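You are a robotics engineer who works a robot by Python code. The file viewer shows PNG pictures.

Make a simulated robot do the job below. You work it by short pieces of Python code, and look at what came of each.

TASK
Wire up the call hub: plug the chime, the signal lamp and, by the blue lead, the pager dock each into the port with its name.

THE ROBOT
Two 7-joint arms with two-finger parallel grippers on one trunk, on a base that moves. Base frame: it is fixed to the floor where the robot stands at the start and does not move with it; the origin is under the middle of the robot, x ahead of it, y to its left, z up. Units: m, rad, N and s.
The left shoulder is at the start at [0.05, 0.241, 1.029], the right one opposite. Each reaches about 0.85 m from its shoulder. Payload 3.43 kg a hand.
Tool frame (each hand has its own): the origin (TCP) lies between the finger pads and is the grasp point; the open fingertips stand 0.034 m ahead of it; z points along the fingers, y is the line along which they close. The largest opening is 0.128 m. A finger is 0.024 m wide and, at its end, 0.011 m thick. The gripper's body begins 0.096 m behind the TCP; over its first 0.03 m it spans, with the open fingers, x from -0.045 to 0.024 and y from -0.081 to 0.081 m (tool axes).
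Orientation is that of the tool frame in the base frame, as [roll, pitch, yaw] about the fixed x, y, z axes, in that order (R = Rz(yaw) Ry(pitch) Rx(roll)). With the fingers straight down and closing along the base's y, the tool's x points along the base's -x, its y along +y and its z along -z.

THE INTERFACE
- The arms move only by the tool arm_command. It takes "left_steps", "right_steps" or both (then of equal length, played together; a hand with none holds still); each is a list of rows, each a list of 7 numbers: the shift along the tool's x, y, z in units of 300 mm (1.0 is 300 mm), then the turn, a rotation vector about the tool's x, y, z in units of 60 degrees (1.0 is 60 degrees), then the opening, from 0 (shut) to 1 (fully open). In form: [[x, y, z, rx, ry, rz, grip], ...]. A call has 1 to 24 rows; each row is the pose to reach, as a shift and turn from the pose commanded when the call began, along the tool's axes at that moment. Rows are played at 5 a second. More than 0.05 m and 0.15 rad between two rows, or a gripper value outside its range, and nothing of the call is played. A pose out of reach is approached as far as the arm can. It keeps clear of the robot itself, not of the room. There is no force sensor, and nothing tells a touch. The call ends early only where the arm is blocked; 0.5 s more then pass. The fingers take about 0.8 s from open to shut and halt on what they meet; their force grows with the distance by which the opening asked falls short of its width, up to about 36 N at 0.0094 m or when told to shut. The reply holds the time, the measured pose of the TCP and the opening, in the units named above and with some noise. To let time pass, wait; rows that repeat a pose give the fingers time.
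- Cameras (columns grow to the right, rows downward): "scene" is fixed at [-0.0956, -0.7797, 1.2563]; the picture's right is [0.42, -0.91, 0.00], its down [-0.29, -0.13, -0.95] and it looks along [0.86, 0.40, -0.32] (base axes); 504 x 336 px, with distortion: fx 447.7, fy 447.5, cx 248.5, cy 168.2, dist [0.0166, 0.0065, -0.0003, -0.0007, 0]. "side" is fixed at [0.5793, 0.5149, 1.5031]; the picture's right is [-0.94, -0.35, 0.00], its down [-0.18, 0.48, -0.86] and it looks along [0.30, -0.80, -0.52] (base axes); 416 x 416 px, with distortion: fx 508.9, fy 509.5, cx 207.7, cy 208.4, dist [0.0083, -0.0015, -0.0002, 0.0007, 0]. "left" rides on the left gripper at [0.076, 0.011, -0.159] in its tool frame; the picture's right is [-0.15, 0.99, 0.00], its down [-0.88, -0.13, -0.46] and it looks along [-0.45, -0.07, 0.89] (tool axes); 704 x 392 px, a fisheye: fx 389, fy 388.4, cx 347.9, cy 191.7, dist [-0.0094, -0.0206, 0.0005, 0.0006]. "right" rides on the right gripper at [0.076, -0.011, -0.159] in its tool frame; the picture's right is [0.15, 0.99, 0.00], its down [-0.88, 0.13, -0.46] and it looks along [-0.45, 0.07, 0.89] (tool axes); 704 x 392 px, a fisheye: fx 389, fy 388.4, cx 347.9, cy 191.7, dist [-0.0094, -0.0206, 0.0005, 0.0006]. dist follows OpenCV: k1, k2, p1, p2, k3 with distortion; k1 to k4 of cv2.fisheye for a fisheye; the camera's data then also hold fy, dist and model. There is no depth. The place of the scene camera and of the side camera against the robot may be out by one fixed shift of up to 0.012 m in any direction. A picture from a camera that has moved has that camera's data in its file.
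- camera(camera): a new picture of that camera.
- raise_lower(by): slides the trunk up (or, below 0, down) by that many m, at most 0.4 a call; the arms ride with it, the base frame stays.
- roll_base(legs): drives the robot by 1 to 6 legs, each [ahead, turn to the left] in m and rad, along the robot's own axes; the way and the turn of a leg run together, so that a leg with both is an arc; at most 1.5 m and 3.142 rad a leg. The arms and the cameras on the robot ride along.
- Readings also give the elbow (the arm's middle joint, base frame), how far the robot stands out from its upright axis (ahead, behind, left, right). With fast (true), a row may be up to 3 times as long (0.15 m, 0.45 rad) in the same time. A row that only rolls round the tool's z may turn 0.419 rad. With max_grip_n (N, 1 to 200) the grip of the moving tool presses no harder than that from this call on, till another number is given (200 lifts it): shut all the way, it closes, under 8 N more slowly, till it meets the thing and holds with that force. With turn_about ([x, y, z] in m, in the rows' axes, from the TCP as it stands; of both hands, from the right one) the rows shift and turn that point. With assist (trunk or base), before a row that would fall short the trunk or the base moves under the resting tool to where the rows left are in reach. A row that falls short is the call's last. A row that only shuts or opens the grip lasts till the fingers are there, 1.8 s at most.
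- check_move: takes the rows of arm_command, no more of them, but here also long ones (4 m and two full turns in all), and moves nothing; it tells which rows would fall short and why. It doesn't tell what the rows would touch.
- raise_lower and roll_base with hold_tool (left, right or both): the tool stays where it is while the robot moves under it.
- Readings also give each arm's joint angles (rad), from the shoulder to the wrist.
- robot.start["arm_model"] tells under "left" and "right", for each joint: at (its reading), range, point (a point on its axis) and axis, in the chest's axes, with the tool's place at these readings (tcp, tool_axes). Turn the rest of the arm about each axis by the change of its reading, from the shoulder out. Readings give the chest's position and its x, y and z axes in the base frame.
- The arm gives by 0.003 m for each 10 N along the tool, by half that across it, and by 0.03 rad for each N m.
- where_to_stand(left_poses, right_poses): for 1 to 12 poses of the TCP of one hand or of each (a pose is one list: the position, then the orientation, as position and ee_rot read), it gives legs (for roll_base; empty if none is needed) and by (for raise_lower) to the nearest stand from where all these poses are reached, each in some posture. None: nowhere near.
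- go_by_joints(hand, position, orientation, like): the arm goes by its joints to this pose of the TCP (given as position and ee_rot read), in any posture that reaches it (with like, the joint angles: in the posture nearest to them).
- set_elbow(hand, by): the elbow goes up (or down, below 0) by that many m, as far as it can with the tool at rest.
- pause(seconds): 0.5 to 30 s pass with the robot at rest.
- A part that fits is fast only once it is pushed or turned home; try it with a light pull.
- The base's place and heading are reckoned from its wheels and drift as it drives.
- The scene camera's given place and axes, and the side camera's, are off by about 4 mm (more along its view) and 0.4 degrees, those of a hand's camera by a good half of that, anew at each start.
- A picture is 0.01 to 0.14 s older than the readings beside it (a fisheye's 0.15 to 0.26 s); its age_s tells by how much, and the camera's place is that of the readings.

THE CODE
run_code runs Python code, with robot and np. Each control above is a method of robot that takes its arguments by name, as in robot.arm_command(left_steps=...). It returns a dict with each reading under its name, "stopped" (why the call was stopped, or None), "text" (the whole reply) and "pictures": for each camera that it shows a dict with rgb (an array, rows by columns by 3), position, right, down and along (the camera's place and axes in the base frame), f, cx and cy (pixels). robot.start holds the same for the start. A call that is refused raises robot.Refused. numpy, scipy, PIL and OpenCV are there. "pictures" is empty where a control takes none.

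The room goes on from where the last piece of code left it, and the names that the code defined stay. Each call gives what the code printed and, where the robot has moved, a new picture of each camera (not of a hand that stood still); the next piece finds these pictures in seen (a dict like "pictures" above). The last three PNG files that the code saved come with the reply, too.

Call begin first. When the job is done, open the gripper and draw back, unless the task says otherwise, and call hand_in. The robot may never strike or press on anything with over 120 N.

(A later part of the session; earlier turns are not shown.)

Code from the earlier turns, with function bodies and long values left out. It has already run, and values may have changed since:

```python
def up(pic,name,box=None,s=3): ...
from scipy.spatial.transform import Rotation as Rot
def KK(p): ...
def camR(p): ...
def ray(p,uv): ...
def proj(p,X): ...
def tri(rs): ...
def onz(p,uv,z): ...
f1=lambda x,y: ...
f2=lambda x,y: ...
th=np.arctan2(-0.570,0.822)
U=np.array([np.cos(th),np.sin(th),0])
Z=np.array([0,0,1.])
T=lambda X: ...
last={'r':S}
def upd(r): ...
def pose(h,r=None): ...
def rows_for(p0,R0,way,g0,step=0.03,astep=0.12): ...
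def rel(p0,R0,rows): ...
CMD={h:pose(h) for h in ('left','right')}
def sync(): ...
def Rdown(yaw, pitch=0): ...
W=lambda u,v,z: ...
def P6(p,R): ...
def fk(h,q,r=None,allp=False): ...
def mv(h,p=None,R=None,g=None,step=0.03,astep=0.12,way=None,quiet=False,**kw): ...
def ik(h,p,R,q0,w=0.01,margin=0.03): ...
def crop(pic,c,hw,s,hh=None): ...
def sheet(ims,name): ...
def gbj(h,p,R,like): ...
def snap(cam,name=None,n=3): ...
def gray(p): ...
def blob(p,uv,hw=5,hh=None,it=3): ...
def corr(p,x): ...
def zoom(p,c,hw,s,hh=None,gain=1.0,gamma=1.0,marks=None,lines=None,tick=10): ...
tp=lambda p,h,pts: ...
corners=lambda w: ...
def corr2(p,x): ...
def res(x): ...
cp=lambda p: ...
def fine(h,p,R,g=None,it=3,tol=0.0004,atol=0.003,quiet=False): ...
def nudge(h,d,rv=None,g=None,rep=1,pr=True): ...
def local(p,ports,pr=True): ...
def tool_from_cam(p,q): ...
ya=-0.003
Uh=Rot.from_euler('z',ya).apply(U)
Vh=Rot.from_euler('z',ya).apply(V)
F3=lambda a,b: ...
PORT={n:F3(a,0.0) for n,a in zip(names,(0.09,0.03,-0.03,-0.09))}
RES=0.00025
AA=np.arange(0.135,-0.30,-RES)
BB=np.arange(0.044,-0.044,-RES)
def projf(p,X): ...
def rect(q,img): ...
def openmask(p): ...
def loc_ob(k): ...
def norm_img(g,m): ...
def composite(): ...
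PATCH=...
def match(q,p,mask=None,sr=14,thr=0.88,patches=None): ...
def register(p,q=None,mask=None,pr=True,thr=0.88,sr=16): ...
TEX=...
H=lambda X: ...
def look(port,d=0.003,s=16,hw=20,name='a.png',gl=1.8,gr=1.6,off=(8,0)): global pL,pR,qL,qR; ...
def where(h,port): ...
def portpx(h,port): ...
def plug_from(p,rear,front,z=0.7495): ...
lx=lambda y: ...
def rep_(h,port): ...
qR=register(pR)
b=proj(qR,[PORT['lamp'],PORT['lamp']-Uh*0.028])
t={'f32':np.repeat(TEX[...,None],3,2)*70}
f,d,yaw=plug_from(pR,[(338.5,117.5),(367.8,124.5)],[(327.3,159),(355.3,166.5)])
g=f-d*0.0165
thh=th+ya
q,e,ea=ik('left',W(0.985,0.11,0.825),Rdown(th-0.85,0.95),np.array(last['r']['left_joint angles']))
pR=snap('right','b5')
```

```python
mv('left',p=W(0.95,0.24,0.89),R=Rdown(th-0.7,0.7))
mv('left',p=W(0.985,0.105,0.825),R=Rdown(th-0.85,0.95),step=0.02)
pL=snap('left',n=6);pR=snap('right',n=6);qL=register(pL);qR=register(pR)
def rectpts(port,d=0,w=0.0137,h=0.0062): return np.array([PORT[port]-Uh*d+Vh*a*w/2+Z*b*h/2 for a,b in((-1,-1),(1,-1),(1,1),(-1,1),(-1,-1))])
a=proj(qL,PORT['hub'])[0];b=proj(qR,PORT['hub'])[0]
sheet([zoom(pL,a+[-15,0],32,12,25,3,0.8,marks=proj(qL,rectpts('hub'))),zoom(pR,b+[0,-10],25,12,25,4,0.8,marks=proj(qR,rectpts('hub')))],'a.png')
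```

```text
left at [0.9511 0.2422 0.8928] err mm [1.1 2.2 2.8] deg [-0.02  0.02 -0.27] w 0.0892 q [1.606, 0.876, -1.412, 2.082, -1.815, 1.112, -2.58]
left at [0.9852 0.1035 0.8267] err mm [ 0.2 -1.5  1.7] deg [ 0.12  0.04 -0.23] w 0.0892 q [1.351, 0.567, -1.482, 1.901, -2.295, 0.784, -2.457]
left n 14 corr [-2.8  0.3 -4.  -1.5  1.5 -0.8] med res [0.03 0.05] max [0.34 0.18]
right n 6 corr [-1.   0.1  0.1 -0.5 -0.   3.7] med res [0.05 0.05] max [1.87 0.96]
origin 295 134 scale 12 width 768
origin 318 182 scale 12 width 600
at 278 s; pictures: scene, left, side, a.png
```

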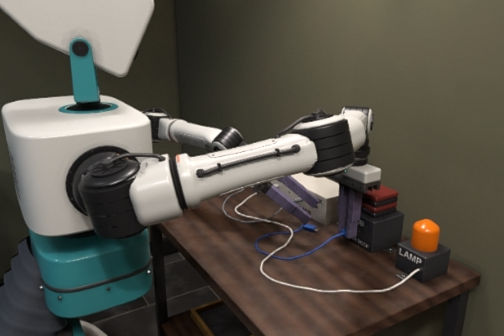

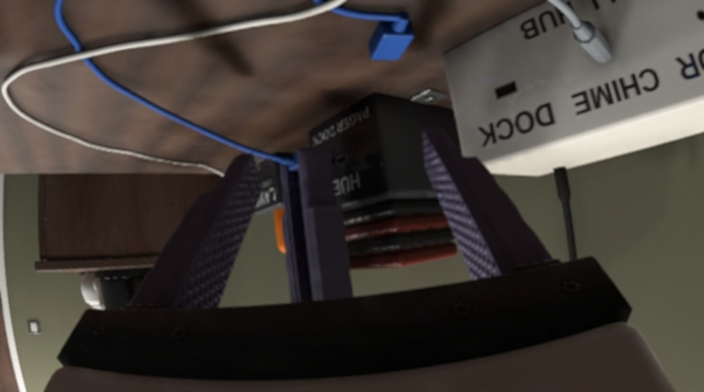

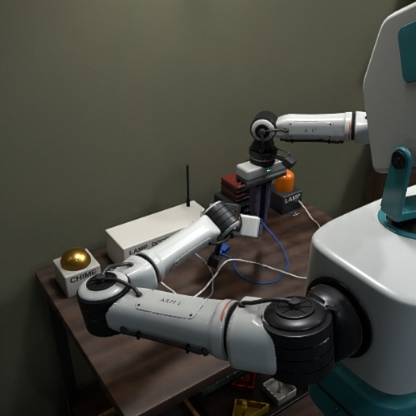

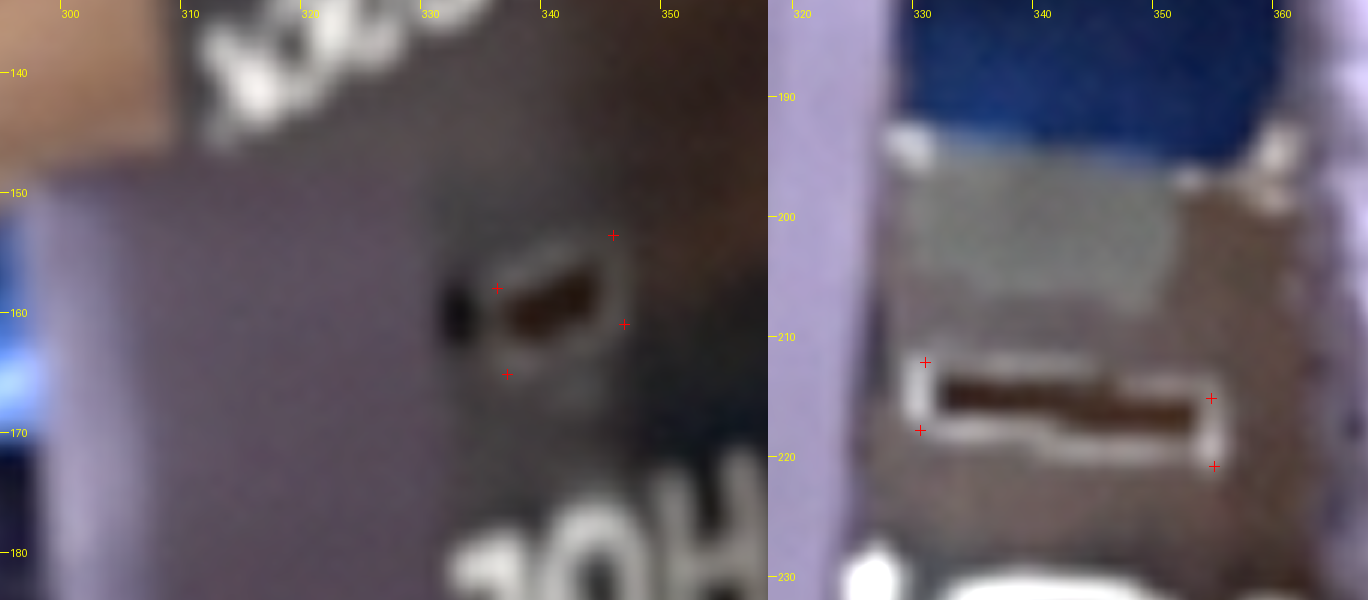

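```python
for y in (-1.25,-1.15):
    q,e,ea=ik('left',W(1.0,0.115,0.835),Rdown(th+y,0.9),np.array(last['r']['left_joint angles']));print(q,e,ea)
mv('left',p=W(0.99,0.115,0.835),R=Rdown(th-1.0,0.9),g=0.55,step=0.02)
mv('left',p=W(1.005,0.115,0.835),R=Rdown(th-1.2,0.9),step=0.02)
pL=snap('left',n=8);qL=register(pL)
a=proj(qL,PORT['hub'])[0]
zoom(pL,a+[-15,0],40,14,25,3,0.8,marks=proj(qL,rectpts('hub'))).save('a.png')
```

```text
[ 1.898   0.4947 -2.1282  1.7697 -1.5714  0.2157 -2.972 ] 0.010586554648093566 0.14048865611156053
[ 1.828   0.5256 -2.0209  1.7507 -1.5722  0.3183 -2.972 ] 0.004946545209110065 0.06531077987401657
left at [0.9894 0.114  0.8351] err mm [-0.6 -1.   0.1] deg [-0.16 -0.17 -0.06] w 0.0702 q [1.482, 0.602, -1.557, 1.813, -1.911, 0.674, -2.81]
left at [1.0053 0.1159 0.837 ] err mm [0.3 0.9 2. ] deg [ 0.14 -0.04 -0.07] w 0.0702 q [2.157, 0.232, -2.562, 1.616, -2.417, -0.318, -1.826]
left n 9 corr [-2.6 -0.  -1.7 -1.3  4.2  0.4] med res [0.05 0.06] max [0.53 0.74]
origin 315 126 scale 14 width 1120
at 282 s; pictures: scene, left, side, a.png
```

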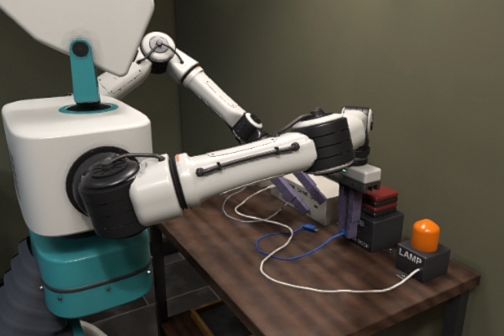

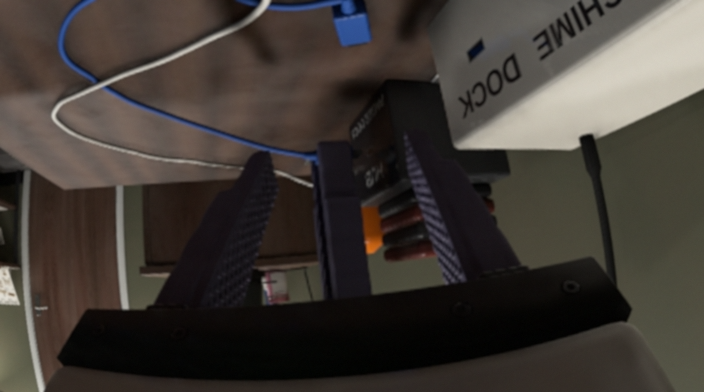

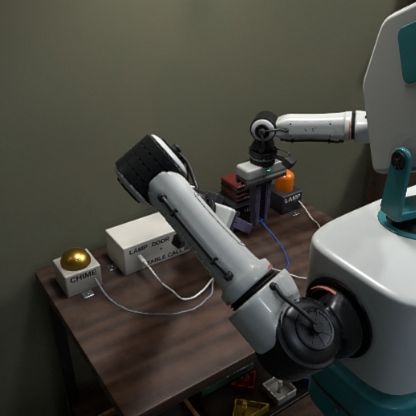

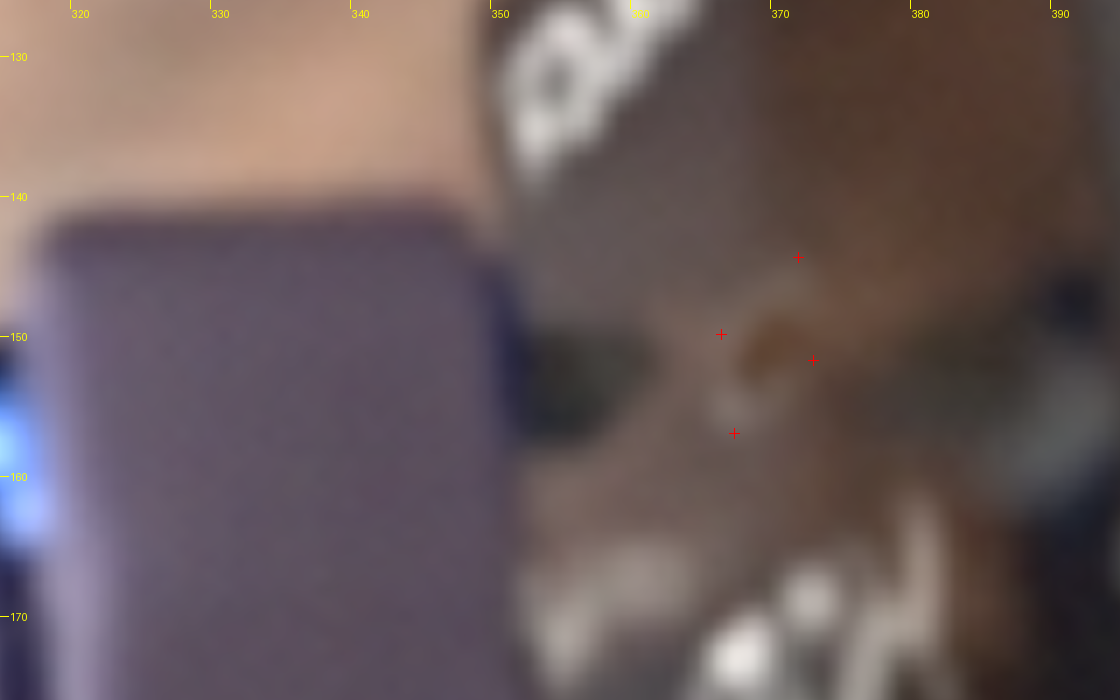

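```python
pR=snap('right',n=8);qR=register(pR)
for n,a,b in (('top +v',(361.9,153.6),(350.8,208)),('top -v',(357.2,157.7),(329.3,205.3))):
    X,e=tri([ray(qL,a),ray(qR,b)]);print(n,H(X-PORT['hub'])*1000,e*1000)
def box(c,w=0.0124,h=0.0045,L=0.0078):
    P=lambda d,a,b:c-Uh*d+Vh*a*w/2+Z*b*h/2
    return [[P(0,-1,-1),P(0,1,-1),P(0,1,1),P(0,-1,1),P(0,-1,-1)]]+[[P(0,a,b),P(L,a,b)] for a in(-1,1) for b in(-1,1)]
def showbox(port,dd,hw=25,s=14,gl=3,gr=4,oL=(-8,0),oR=(0,-8),name='a.png'):
    c=PORT[port]+Uh*dd[0]+Vh*dd[1]+Z*dd[2]
    sheet([zoom(pL,proj(qL,PORT[port])[0]+oL,hw,s,22,gl,0.8,marks=proj(qL,rectpts(port)),lines=[proj(qL,np.array(L)) for L in box(c)]),
           zoom(pR,proj(qR,PORT[port])[0]+oR,hw,s,22,gr,0.8,marks=proj(qR,rectpts(port)),lines=[proj(qR,np.array(L)) for L in box(c)])],name)
showbox('hub',(-0.008,-0.0022,0.0005))
```

```text
right n 1 corr [-0.8  0.1 -0.  -0.2 -0.9  0.1] med res [0.01 0.  ] max [0.01 0.  ]
top +v [-8.0975  3.1477  3.3018] [0.1353 0.1353]
top -v [-8.091  -8.6916  3.0533] [0.3113 0.3113]
origin 337 129 scale 14 width 700
origin 318 186 scale 14 width 700
at 282 s; pictures: scene, side, a.png
```

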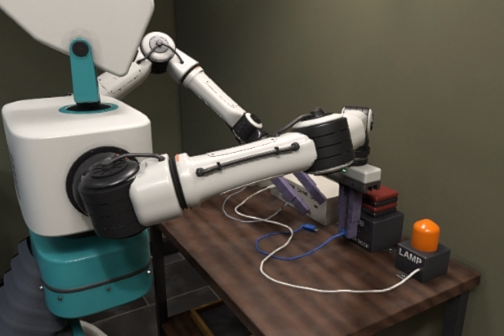

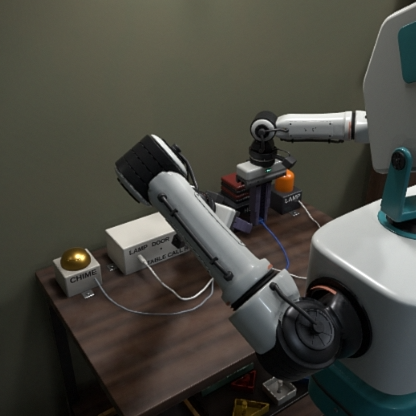

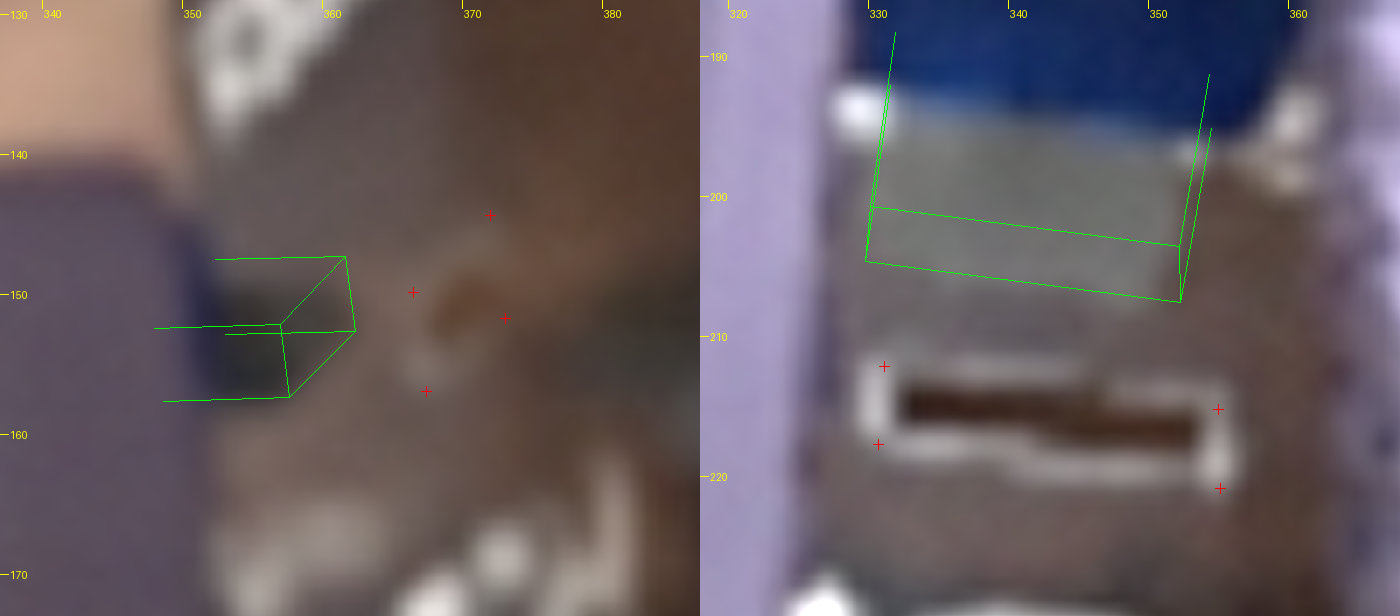

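```python
PATCH+= [(-0.2449,0.0)]
nudge('right',(0.005,0.0027,-0.00105),rep=2)
pL=snap('left',n=8);pR=snap('right',n=8);qL=register(pL,thr=0.8);qR=register(pR,thr=0.75)
showbox('hub',(-0.003,0,0))
```

```text
right meas [1040.1    0.6  809.4] cmd-meas [ 0.  -0.5  0.3] rot [ 0.09 -0.11 -0.3 ] w 0.0166 chest 1.0148
left n 9 corr [-2.7 -0.1 -1.8 -1.8  4.7  0.2] med res [0.05 0.05] max [0.55 0.71]
right n 5 corr [-0.6  0.3  0.  -1.3 -1.1  2.7] med res [0.02 0.11] max [0.34 0.33]
origin 336 129 scale 14 width 700
origin 313 179 scale 14 width 700
at 284 s; pictures: scene, right, side, a.png
```

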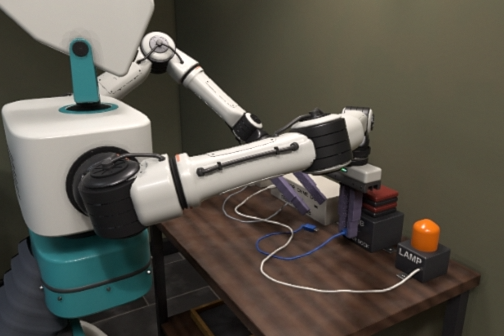

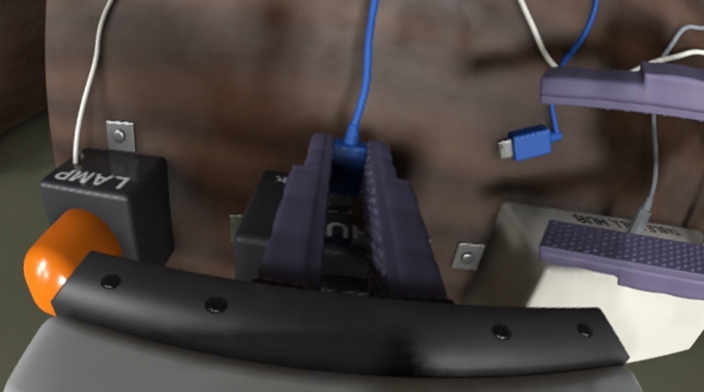

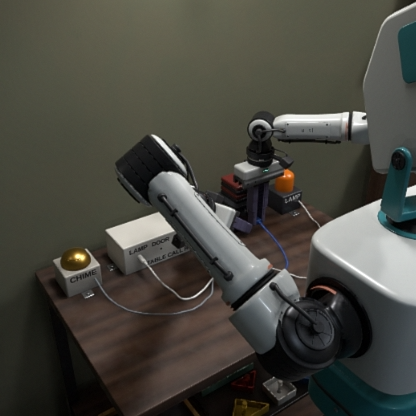

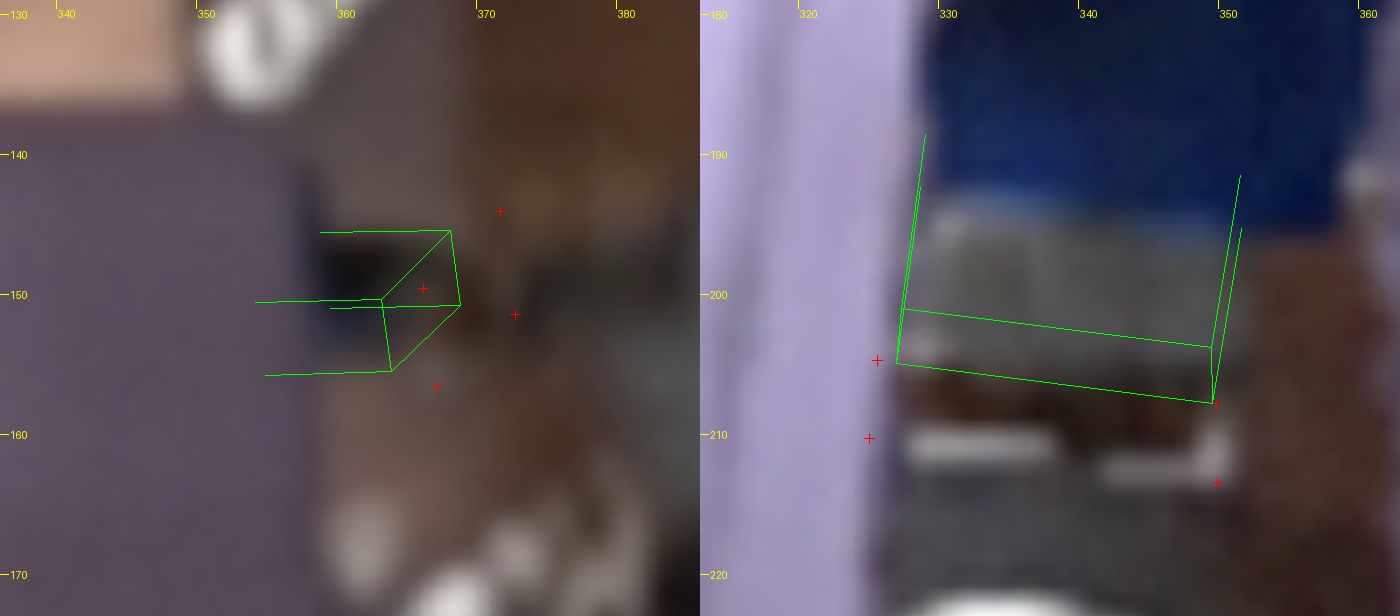

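```python
nudge('right',(0.0005,-0.0009,0),rep=2)
pL=snap('left',n=8);pR=snap('right',n=8);qL=register(pL,thr=0.8);qR=register(pR,thr=0.75)
print(proj(qR,PORT['hub']))
showbox('hub',(-0.0025,0,0))
```

```text
right meas [1041.2   -0.5  809.9] cmd-meas [-0.6 -0.4 -0.2] rot [ 0.09 -0.11 -0.3 ] w 0.0166 chest 1.0148
left n 9 corr [-2.6 -0.1 -1.7 -1.8  4.7  0.2] med res [0.05 0.04] max [0.54 0.71]
right n 6 corr [-0.9 -1.  -0.1 -0.3 -0.6  3.7] med res [0.02 0.08] max [0.08 0.25]
[[338.7749 207.9436]]
origin 336 129 scale 14 width 700
origin 314 178 scale 14 width 700
at 286 s; pictures: scene, side, a.png
```

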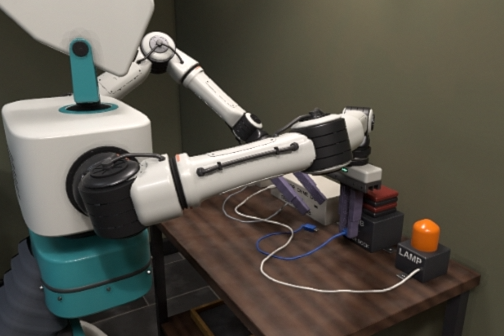

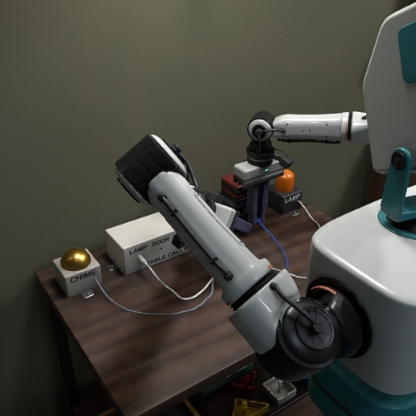

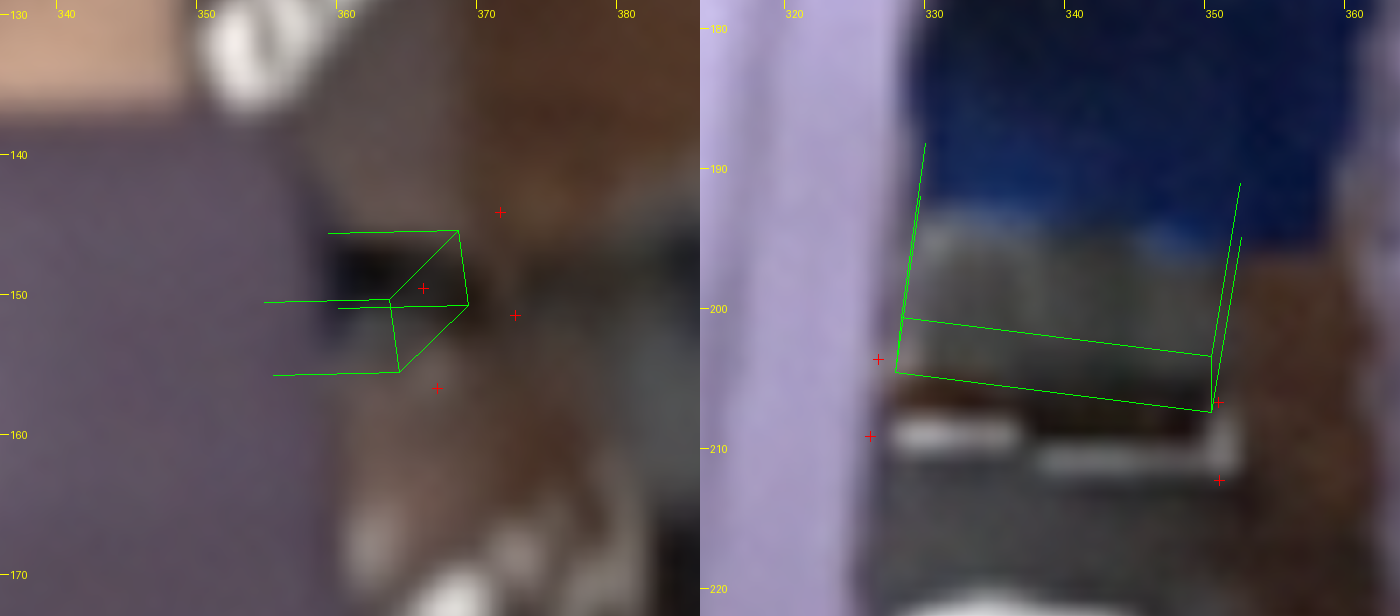

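```python
def portpx(h,port):
    p=snap(h,n=3);q=register(p,pr=False,thr=0.75);return proj(q,PORT[port])[0]
u0=CMD['right'][0]@U;y0=207.94;lx=lambda y:339.6-(y-207.9)*0.135
nudge('right',(0.001,-0.0004,-0.0003));rep_('right','hub')
for i,d in enumerate((0.002,0.002,0.002,0.002,0.002,0.0015,0.0015)):
    nudge('right',(d,0,0),rv=(0,-0.003 if i in(2,3,4,5) else 0,0));adv,cm=rep_('right','hub')
    if cm-adv>(2.8 if adv<4 else 4.5): break
pL=snap('left',n=8);pR=snap('right',n=8);qL=register(pL,thr=0.8);qR=register(pR,thr=0.75)
showbox('hub',(-0.0023+adv/1000,0,0))
```

```text
right meas [1041.8   -0.9  810.2] cmd-meas [-0.2 -0.4 -0.8] rot [ 0.09 -0.11 -0.3 ] w 0.0166 chest 1.0148
    px [339.75 206.67] lat -0.01 advance 0.8 cmd 1.0
right meas [1043.6   -0.3  811. ] cmd-meas [-0.  -1.  -1.6] rot [ 0.09 -0.   -0.3 ] w 0.0166 chest 1.0148
    px [340.34 204.51] lat 0.28 advance 2.2 cmd 3.0
right meas [1045.1   -0.6  810.7] cmd-meas [ 0.5 -0.7 -1.3] rot [ 0.09  0.23 -0.25] w 0.0166 chest 1.0148
    px [340.52 202.38] lat 0.17 advance 3.6 cmd 5.0
right meas [1045.5   -0.5  810.8] cmd-meas [ 2.  -0.8 -1.4] rot [ 0.09  0.29 -0.25] w 0.0166 chest 1.0148
    px [340.64 201.83] lat 0.22 advance 3.9 cmd 7.0
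left n 9 corr [-2.6 -0.1 -1.6 -1.3  4.2  0.4] med res [0.05 0.07] max [0.55 0.85]
right n 1 corr [-1.6  0.7 -0.1 -0.7 -1.3  0.1] med res [0.01 0.  ] max [0.01 0.  ]
origin 337 128 scale 14 width 700
origin 316 172 scale 14 width 700
at 291 s; pictures: scene, right, side, a.png
```

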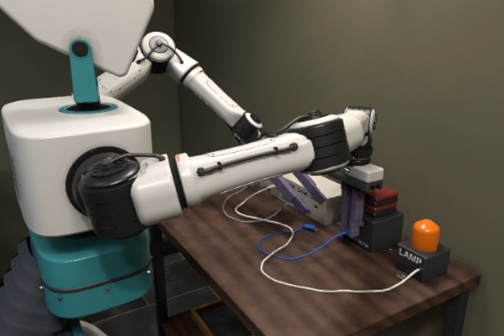

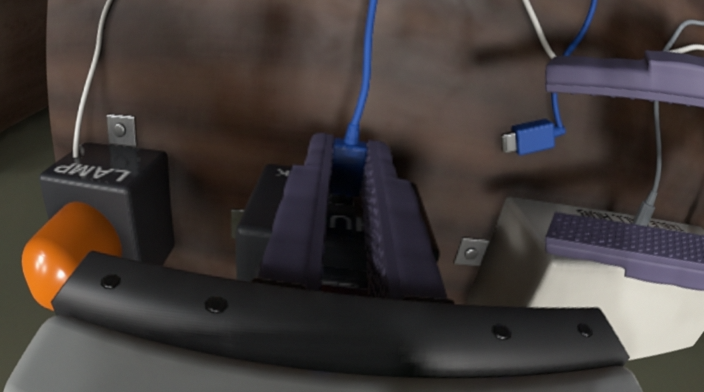

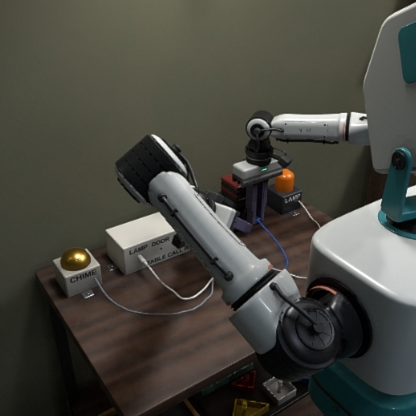

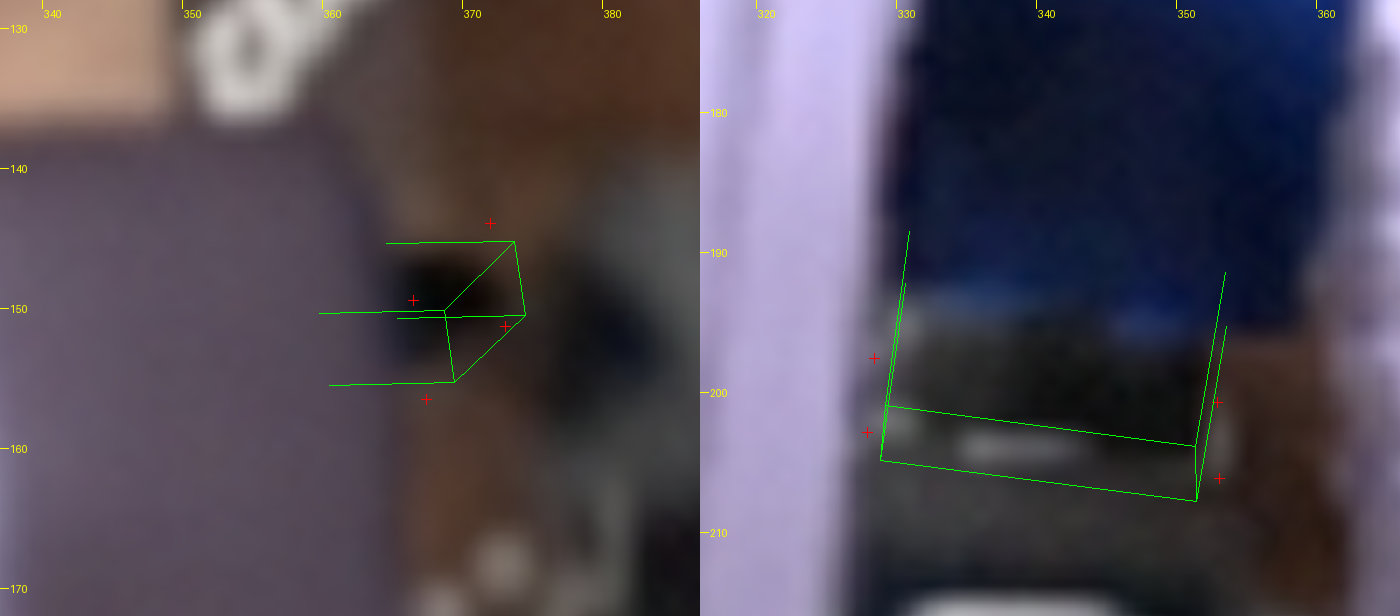

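```python
def fedge():
    p=snap('left',n=3);q=register(p,pr=False,thr=0.8);g=p['f32']
    # rear edge of the right hand's finger against the table, rows 143..149
    b=(g[143:150,315:350,2]-g[143:150,315:350,0]).mean(0);t=(b[:4].mean()+b[-6:].mean())/2;i=np.argmax(b>t);x=315+i-1+(t-b[i-1])/(b[i]-b[i-1])
    return round(x-proj(q,PORT['hub'])[0][0],2)
print(fedge())
for i in range(2):
    nudge('right',(0.001,0,0),rv=(0,-0.003,0));adv,cm=rep_('right','hub');print('   edge',fedge())
pL=snap('left',n=8);pR=snap('right',n=8);qL=register(pL,thr=0.8);qR=register(pR,thr=0.75)
showbox('hub',(-0.0023+adv/1000,0,0))
```

```text
-42.39
right meas [1045.9    0.4  809.9] cmd-meas [ 2.6 -1.6 -0.5] rot [ 0.15  0.46 -0.07] w 0.0166 chest 1.0148
    px [340.92 200.68] lat 0.34 advance 4.7 cmd 8.0
   edge -41.59
right meas [1046.3    0.3  809.7] cmd-meas [ 3.2 -1.6 -0.3] rot [ 0.09 -0.11 -0.02] w 0.0166 chest 1.0148
    px [341.17 199.77] lat 0.47 advance 5.2 cmd 9.0
   edge -63.42
left n 9 corr [-2.7 -0.1 -1.5 -1.2  4.3  0.4] med res [0.05 0.08] max [0.53 0.84]
right n 1 corr [ 0.   0.5 -0.  -0.5  0.  -0. ] med res [0. 0.] max [0. 0.]
origin 337 128 scale 14 width 700
origin 316 170 scale 14 width 700
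at 296 s; pictures: scene, side, a.png
```

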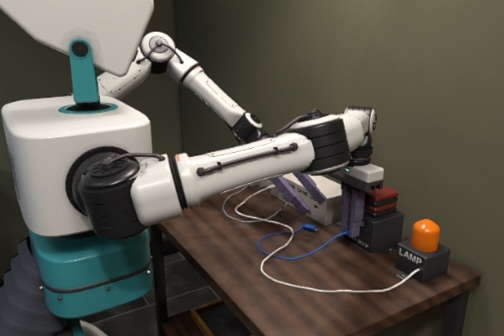

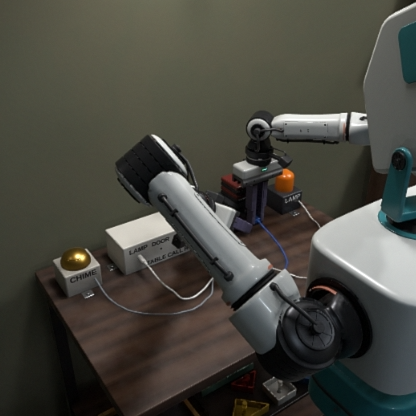

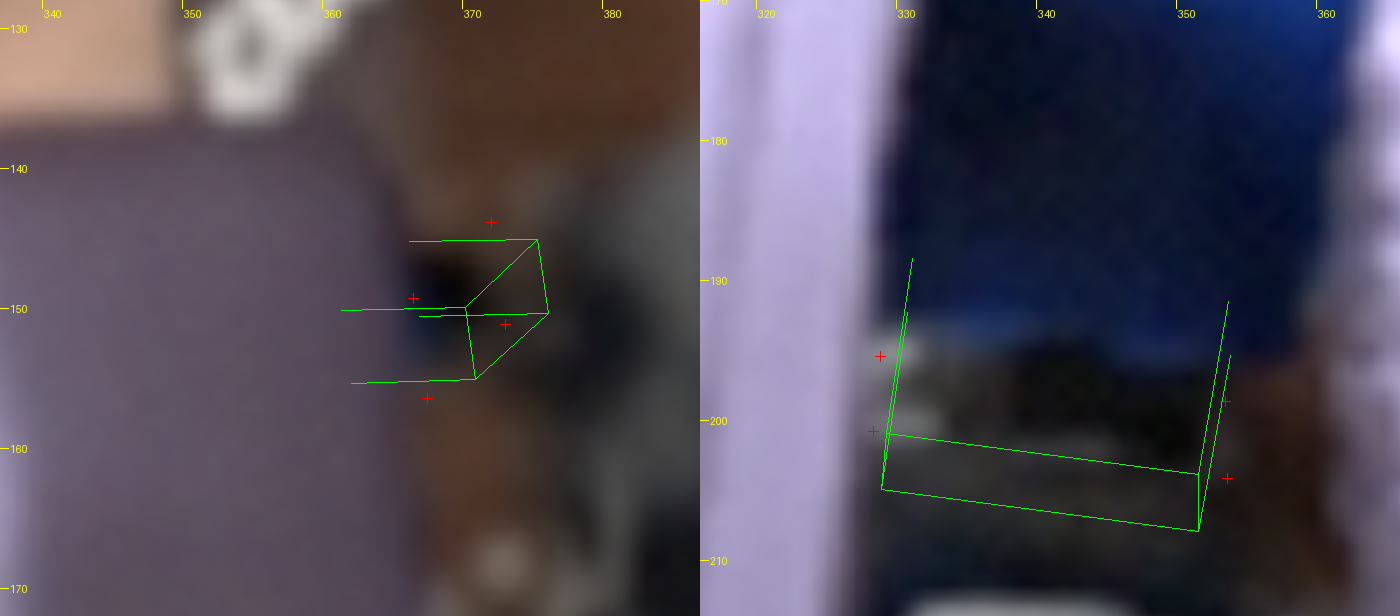

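```python
prev=5.2
for i in range(6):
    nudge('right',(0.0013,0,0),rv=(0,-0.002 if i<2 else 0,0));adv,cm=rep_('right','hub')
    if cm-adv>5.6: break
pL=snap('left',n=8);pR=snap('right',n=8);qL=register(pL,thr=0.8);qR=register(pR,thr=0.75)
showbox('hub',(-0.0023+adv/1000,0,0))
```

```text
right meas [1046.5    0.3  809.8] cmd-meas [ 4.4 -1.5 -0.4] rot [ 0.09 -0.06 -0.02] w 0.0166 chest 1.0148
    px [341.21 199.61] lat 0.49 advance 5.3 cmd 10.3
right meas [1047.8   -0.2  810.2] cmd-meas [ 4.4 -1.1 -0.8] rot [ 0.03  0.29 -0.13] w 0.0166 chest 1.0148
    px [341.61 198.45] lat 0.74 advance 6.1 cmd 11.6
right meas [1049.4   -0.6  808.5] cmd-meas [ 4.1 -0.6  0.9] rot [ 0.03  0.17 -0.13] w 0.0166 chest 1.0148
    px [342.36 193.77] lat 0.85 advance 9.1 cmd 12.9
right meas [1052.    -0.4  810. ] cmd-meas [ 2.8 -0.8 -0.6] rot [ 0.03  0.11 -0.07] w 0.0166 chest 1.0148
    px [342.64 191.81] lat 0.87 advance 10.3 cmd 14.2
right meas [1052.3   -0.4  810.1] cmd-meas [ 3.8 -0.8 -0.7] rot [-0.03  0.17 -0.07] w 0.0166 chest 1.0148
    px [342.73 191.43] lat 0.9 advance 10.6 cmd 15.5
right meas [1052.4   -0.4  810.1] cmd-meas [ 5.  -0.9 -0.7] rot [-0.03  0.34 -0.07] w 0.0166 chest 1.015
    px [342.62 191.37] lat 0.79 advance 10.6 cmd 16.8
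left n 9 corr [-1.9 -1.1 -2.5 -0.4  4.8  0.1] med res [0.05 0.06] max [0.59 0.9 ]
right n 1 corr [ 0.1 -1.   0.   0.9  0.2 -0. ] med res [0.   0.01] max [0.   0.01]
origin 337 128 scale 14 width 700
origin 318 161 scale 14 width 700
at 303 s; pictures: scene, right, side, a.png
```

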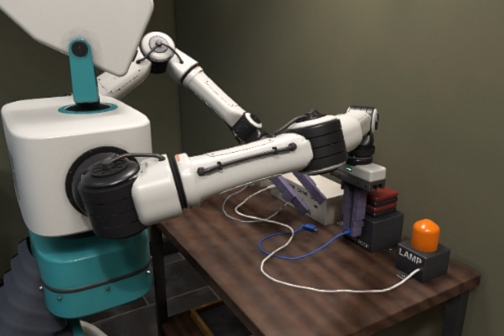

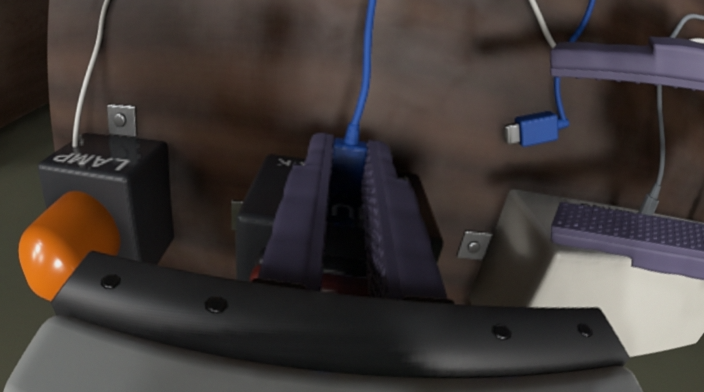

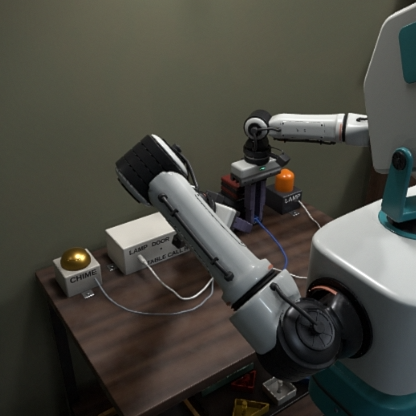

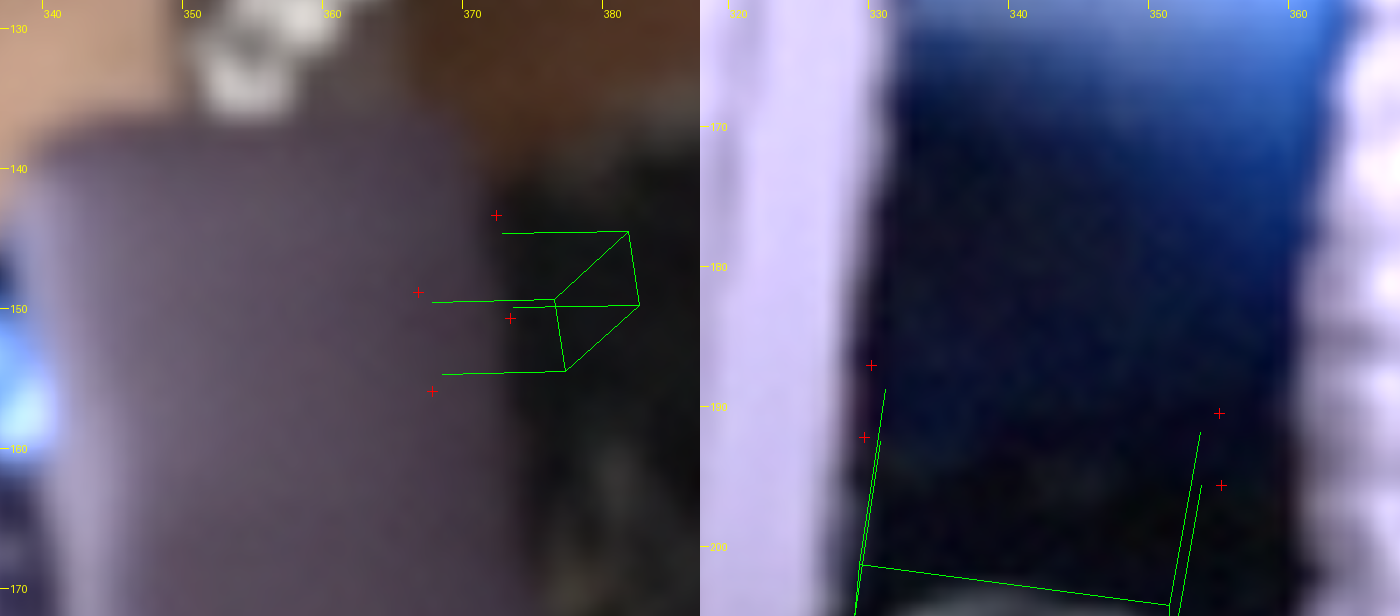

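```python
nudge('right',(-0.005,0,0),rv=(0,0.013,0));rep_('right','hub')
nudge('right',(-0.0013,0,0));rep_('right','hub')
nudge('right',(0.0033,0,0));rep_('right','hub')
nudge('right',(-0.0015,0,0));rep_('right','hub')
nudge('right',(0,0,0),g=0.26,rep=4)
mv('right',p=CMD['right'][0]+W(-0.006,0,0.05),step=0.01)
pL=snap('left',n=6);qL=register(pL,thr=0.8)
c=PORT['hub'];zoom(pL,proj(qL,c)[0]+[-15,0],40,12,25,2.5,0.8,lines=[proj(qL,np.array(L)) for L in box(c,0.017,0.0095,0.0275)]).save('a.png')
mv('left',p=W(0.96,0.22,0.89),R=Rdown(th-0.9,0.8),step=0.02)
mv('left',p=W(0.92,0.38,0.93),R=Rdown(th-0.4,0.4))
mv('right',p=W(0.98,0.06,0.86),g=0.35)
mv('right',p=W(1.0,0.115,0.83),R=Rdown(th-1.2),astep=0.12)
pR=snap('right','b6');up(pR,'b.png',None,2)
```

```text
right meas [1052.3   -0.4  810. ] cmd-meas [ 0.1 -0.9 -0.6] rot [-0.09  0.11 -0.02] w 0.0166 chest 1.0151
    px [342.61 191.18] lat 0.75 advance 10.7 cmd 11.8
right meas [1052.    -0.3  809.9] cmd-meas [-0.9 -1.  -0.5] rot [-0.15 -0.34  0.04] w 0.0166 chest 1.0151
    px [342.58 191.34] lat 0.75 advance 10.6 cmd 10.5
right meas [1052.4   -0.2  810.1] cmd-meas [ 1.9 -1.  -0.7] rot [-0.15  0.34 -0.19] w 0.0166 chest 1.0151
    px [342.64 191.36] lat 0.81 advance 10.6 cmd 13.8
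right meas [1052.3   -0.3  810.1] cmd-meas [ 0.5 -1.  -0.7] rot [-0.21  0.17 -0.07] w 0.0166 chest 1.0151
    px [342.67 191.51] lat 0.85 advance 10.5 cmd 12.3
right meas [1054.1   -0.6  809.4] cmd-meas [-1.3 -0.6  0. ] rot [-0.09  0.17 -0.07] w 0.0334 chest 1.0151
right at [1.0458 0.0002 0.8608] err mm [-1.1  1.4  1.4] deg [-0.09  0.17  0.1 ] w 0.0334 q [1.841, 0.283, -1.838, 0.96, -1.251, 1.573, -2.494]
left n 9 corr [-1.8 -1.2 -2.6 -0.6  4.9  0.1] med res [0.05 0.05] max [0.66 0.72]
origin 315 126 scale 12 width 960
['left hand out of reach, approached as far as the arm can: row 4 (row 4: joint 3, 5 at its end (1 is at the shoulder); short by 0.006 m and 0.017 rad)']
left at [0.9818 0.1716 0.8654] err mm [0. 0. 0.] deg [0. 0. 0.] w 0.0702 q [2.318, 0.407, -2.564, 1.861, -2.827, -0.145, -1.358]
Traceback (most recent call last):
  File "code63", line 10, in <module>
    mv('left',p=W(0.96,0.22,0.89),R=Rdown(th-0.9,0.8),step=0.02)
    ~~^^^^^^^^^^^^^^^^^^^^^^^^^^^^^^^^^^^^^^^^^^^^^^^^^^^^^^^^^^
  File "code8", line 16, in mv
    if bad: raise RuntimeError('move fell short')
            ^^^^^^^^^^^^^^^^^^^^^^^^^^^^^^^^^^^^^
RuntimeError: move fell short
at 312 s; pictures: scene, right, left, side, a.png
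```

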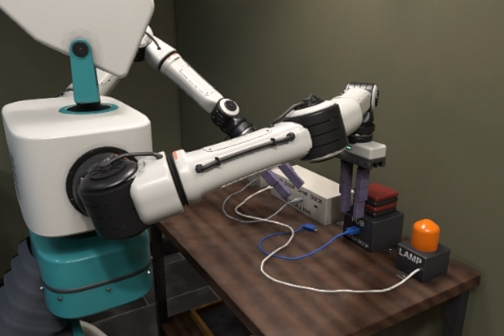

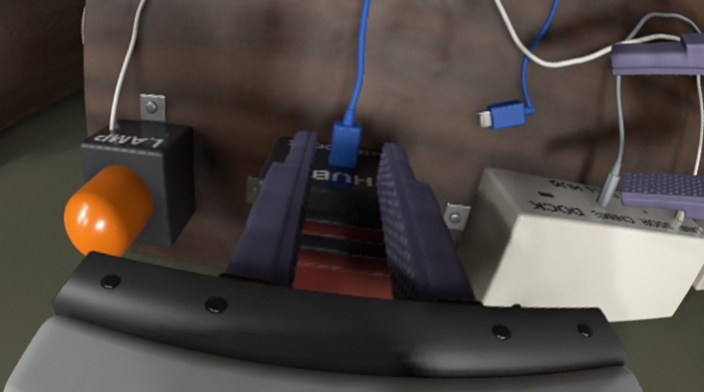

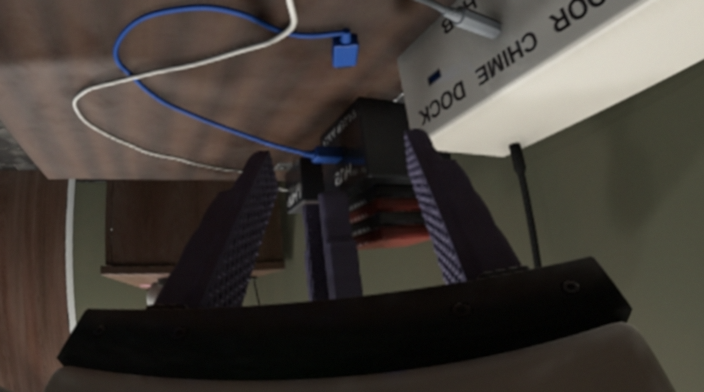

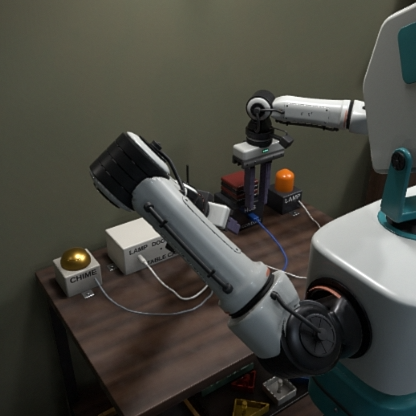

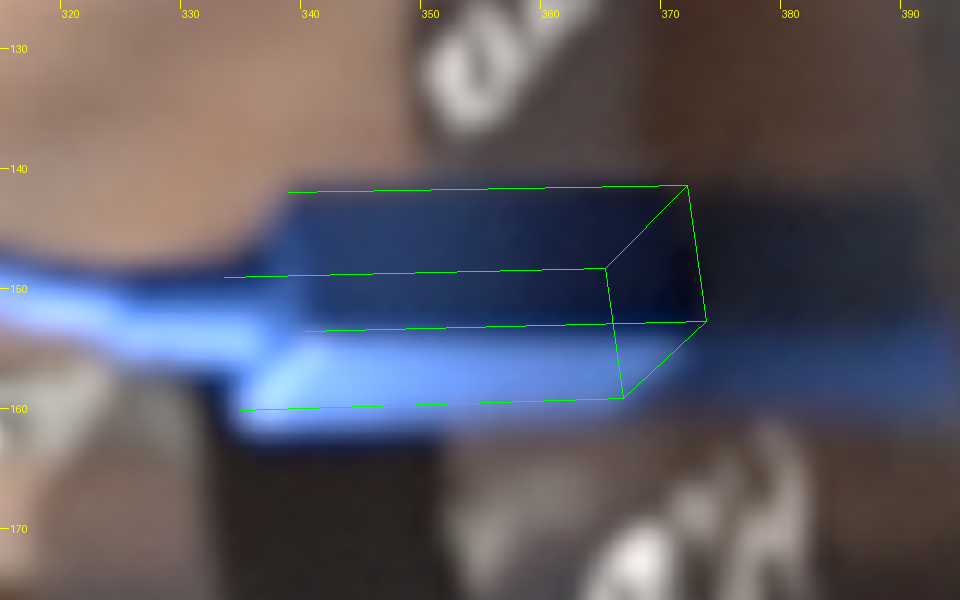

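```python
mv('right',p=W(0.97,-0.12,0.92),g=0.35)
p,R=pose('left');print(Rot.from_matrix(R).as_euler('xyz'))
print(robot.check_move(left_steps=rel(*CMD['left'],[(p+W(0,0,0.06),R,0.55)]))['text'])
for q in ([2.3,0.42,-2.4,1.8,-2.6,0.0,-1.6],[2.2,0.45,-2.15,1.8,-2.2,0.25,-2.1],[2.05,0.55,-1.85,1.8,-1.8,0.6,-2.5],[1.9,0.7,-1.55,1.85,-1.6,1.2,-2.5]):
    pp,RR=fk('left',np.array(q));print(T(pp),T(RR[:,2]),T(RR[:,1]))
```

```text
right at [ 0.9722 -0.1217  0.9201] err mm [ 2.2 -1.7  0.1] deg [-0.09 -0.11  0.04] w 0.0447 q [2.033, 0.726, -1.836, 1.412, -1.244, 1.672, -2.477]
[-3.134  0.855  1.5  ]
left hand would fall short: row 1 (row 1: joint 3, 5 at its end (1 is at the shoulder); short by 0.05 m and 0.0 rad; another posture of the arm reaches the last pose; with assist the robot looks for a place from which the rows are in reach)
[1.0238 0.1346 0.9406] [ 0.5279 -0.6901 -0.495 ] [0.8232 0.5591 0.0984]
[1.03   0.1036 0.9797] [ 0.609  -0.6678 -0.4279] [0.7817 0.5967 0.1813]
[1.0231 0.1257 0.9855] [ 0.6067 -0.5825 -0.5409] [0.7334 0.6727 0.0983]
[0.9805 0.2266 0.9548] [ 0.4759 -0.3316 -0.8145] [ 0.5435  0.8391 -0.024 ]
at 314 s; pictures: scene, right, side
```

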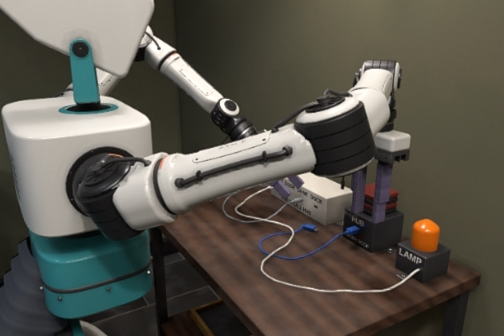

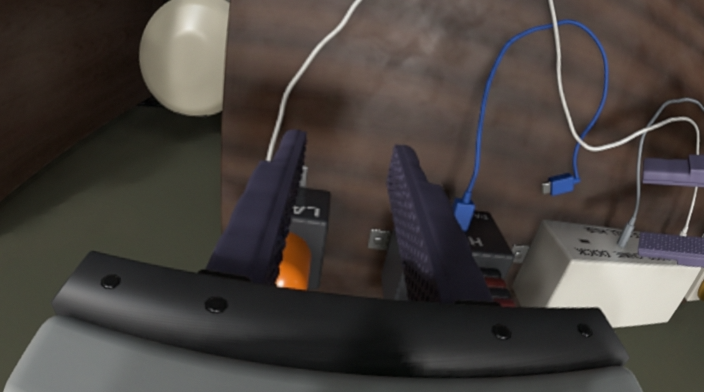

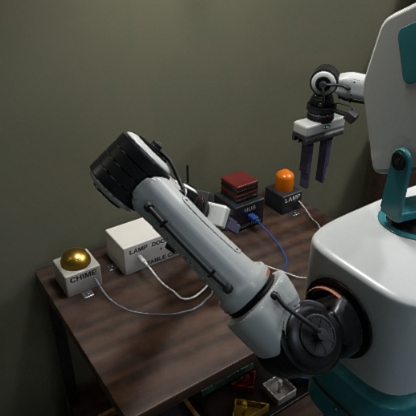

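```python
upd(robot.raise_lower(by=0.10));sync()
for q in ([2.3,0.44,-2.45,1.88,-2.6,0.0,-1.6],[2.15,0.5,-2.2,1.9,-2.2,0.25,-2.1],[2.0,0.6,-1.85,1.9,-1.8,0.6,-2.5],[1.9,0.75,-1.55,1.9,-1.6,1.2,-2.5]):
    pp,RR=fk('left',np.array(q));gbj('left',pp,RR,q)
mv('left',p=W(0.90,0.40,1.03),R=Rdown(th))
upd(robot.raise_lower(by=-0.10));sync()
print(T(pose('left')[0]),T(pose('right')[0]),last['r']['chest position'])
mv('right',p=W(0.97,0.06,0.88),R=Rdown(th-0.5))
mv('right',p=W(1.0,0.115,0.83),R=Rdown(th-1.35),astep=0.12,step=0.02)
pR=snap('right','b6');zoom(pR,(348,140),60,7,60,1.6).save('a.png')
```

```text
left [0.9973 0.1477 1.0042] [0.2585 0.1201 0.7881] [2.304, 0.436, -2.452, 1.876, -2.847, -0.007, -1.346]
left [0.9982 0.1197 1.0168] [-0.7225 -0.4306  0.7275] [2.142, 0.506, -2.185, 1.899, -2.178, 0.262, -2.126]
left [0.9899 0.1261 1.0466] [-0.6403 -1.7367 -0.8757] [1.963, 0.609, -1.806, 1.901, -1.81, 0.634, -2.512]
left [0.9705 0.2407 1.0517] [0.463  1.5222 0.3835] [1.887, 0.754, -1.532, 1.901, -1.606, 1.21, -2.499]
left at [0.8979 0.3992 1.0283] err mm [-2.1 -0.8 -1.7] deg [ 0.09  0.06 -0.25] w 0.0702 q [1.955, 0.878, -1.6, 1.73, -1.285, 1.792, -2.272]
[0.8989 0.3996 0.9298] [ 0.9716 -0.1201  0.9214] [0.4514, -0.1404, 1.0148]
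right at [0.9699 0.059  0.8782] err mm [-0.1 -1.  -1.8] deg [-0.08 -0.09 -0.13] w 0.0447 q [1.953, 0.319, -1.838, 1.335, -1.187, 1.525, -1.676]
right at [1.0004 0.1135 0.8265] err mm [ 0.4 -1.5 -3.5] deg [-0.19  0.34 -0.19] w 0.0447 q [1.871, 0.094, -1.948, 1.073, -1.136, 1.428, -0.892]
origin 288 80 scale 7 width 840
at 329 s; pictures: scene, right, left, side, a.png
```

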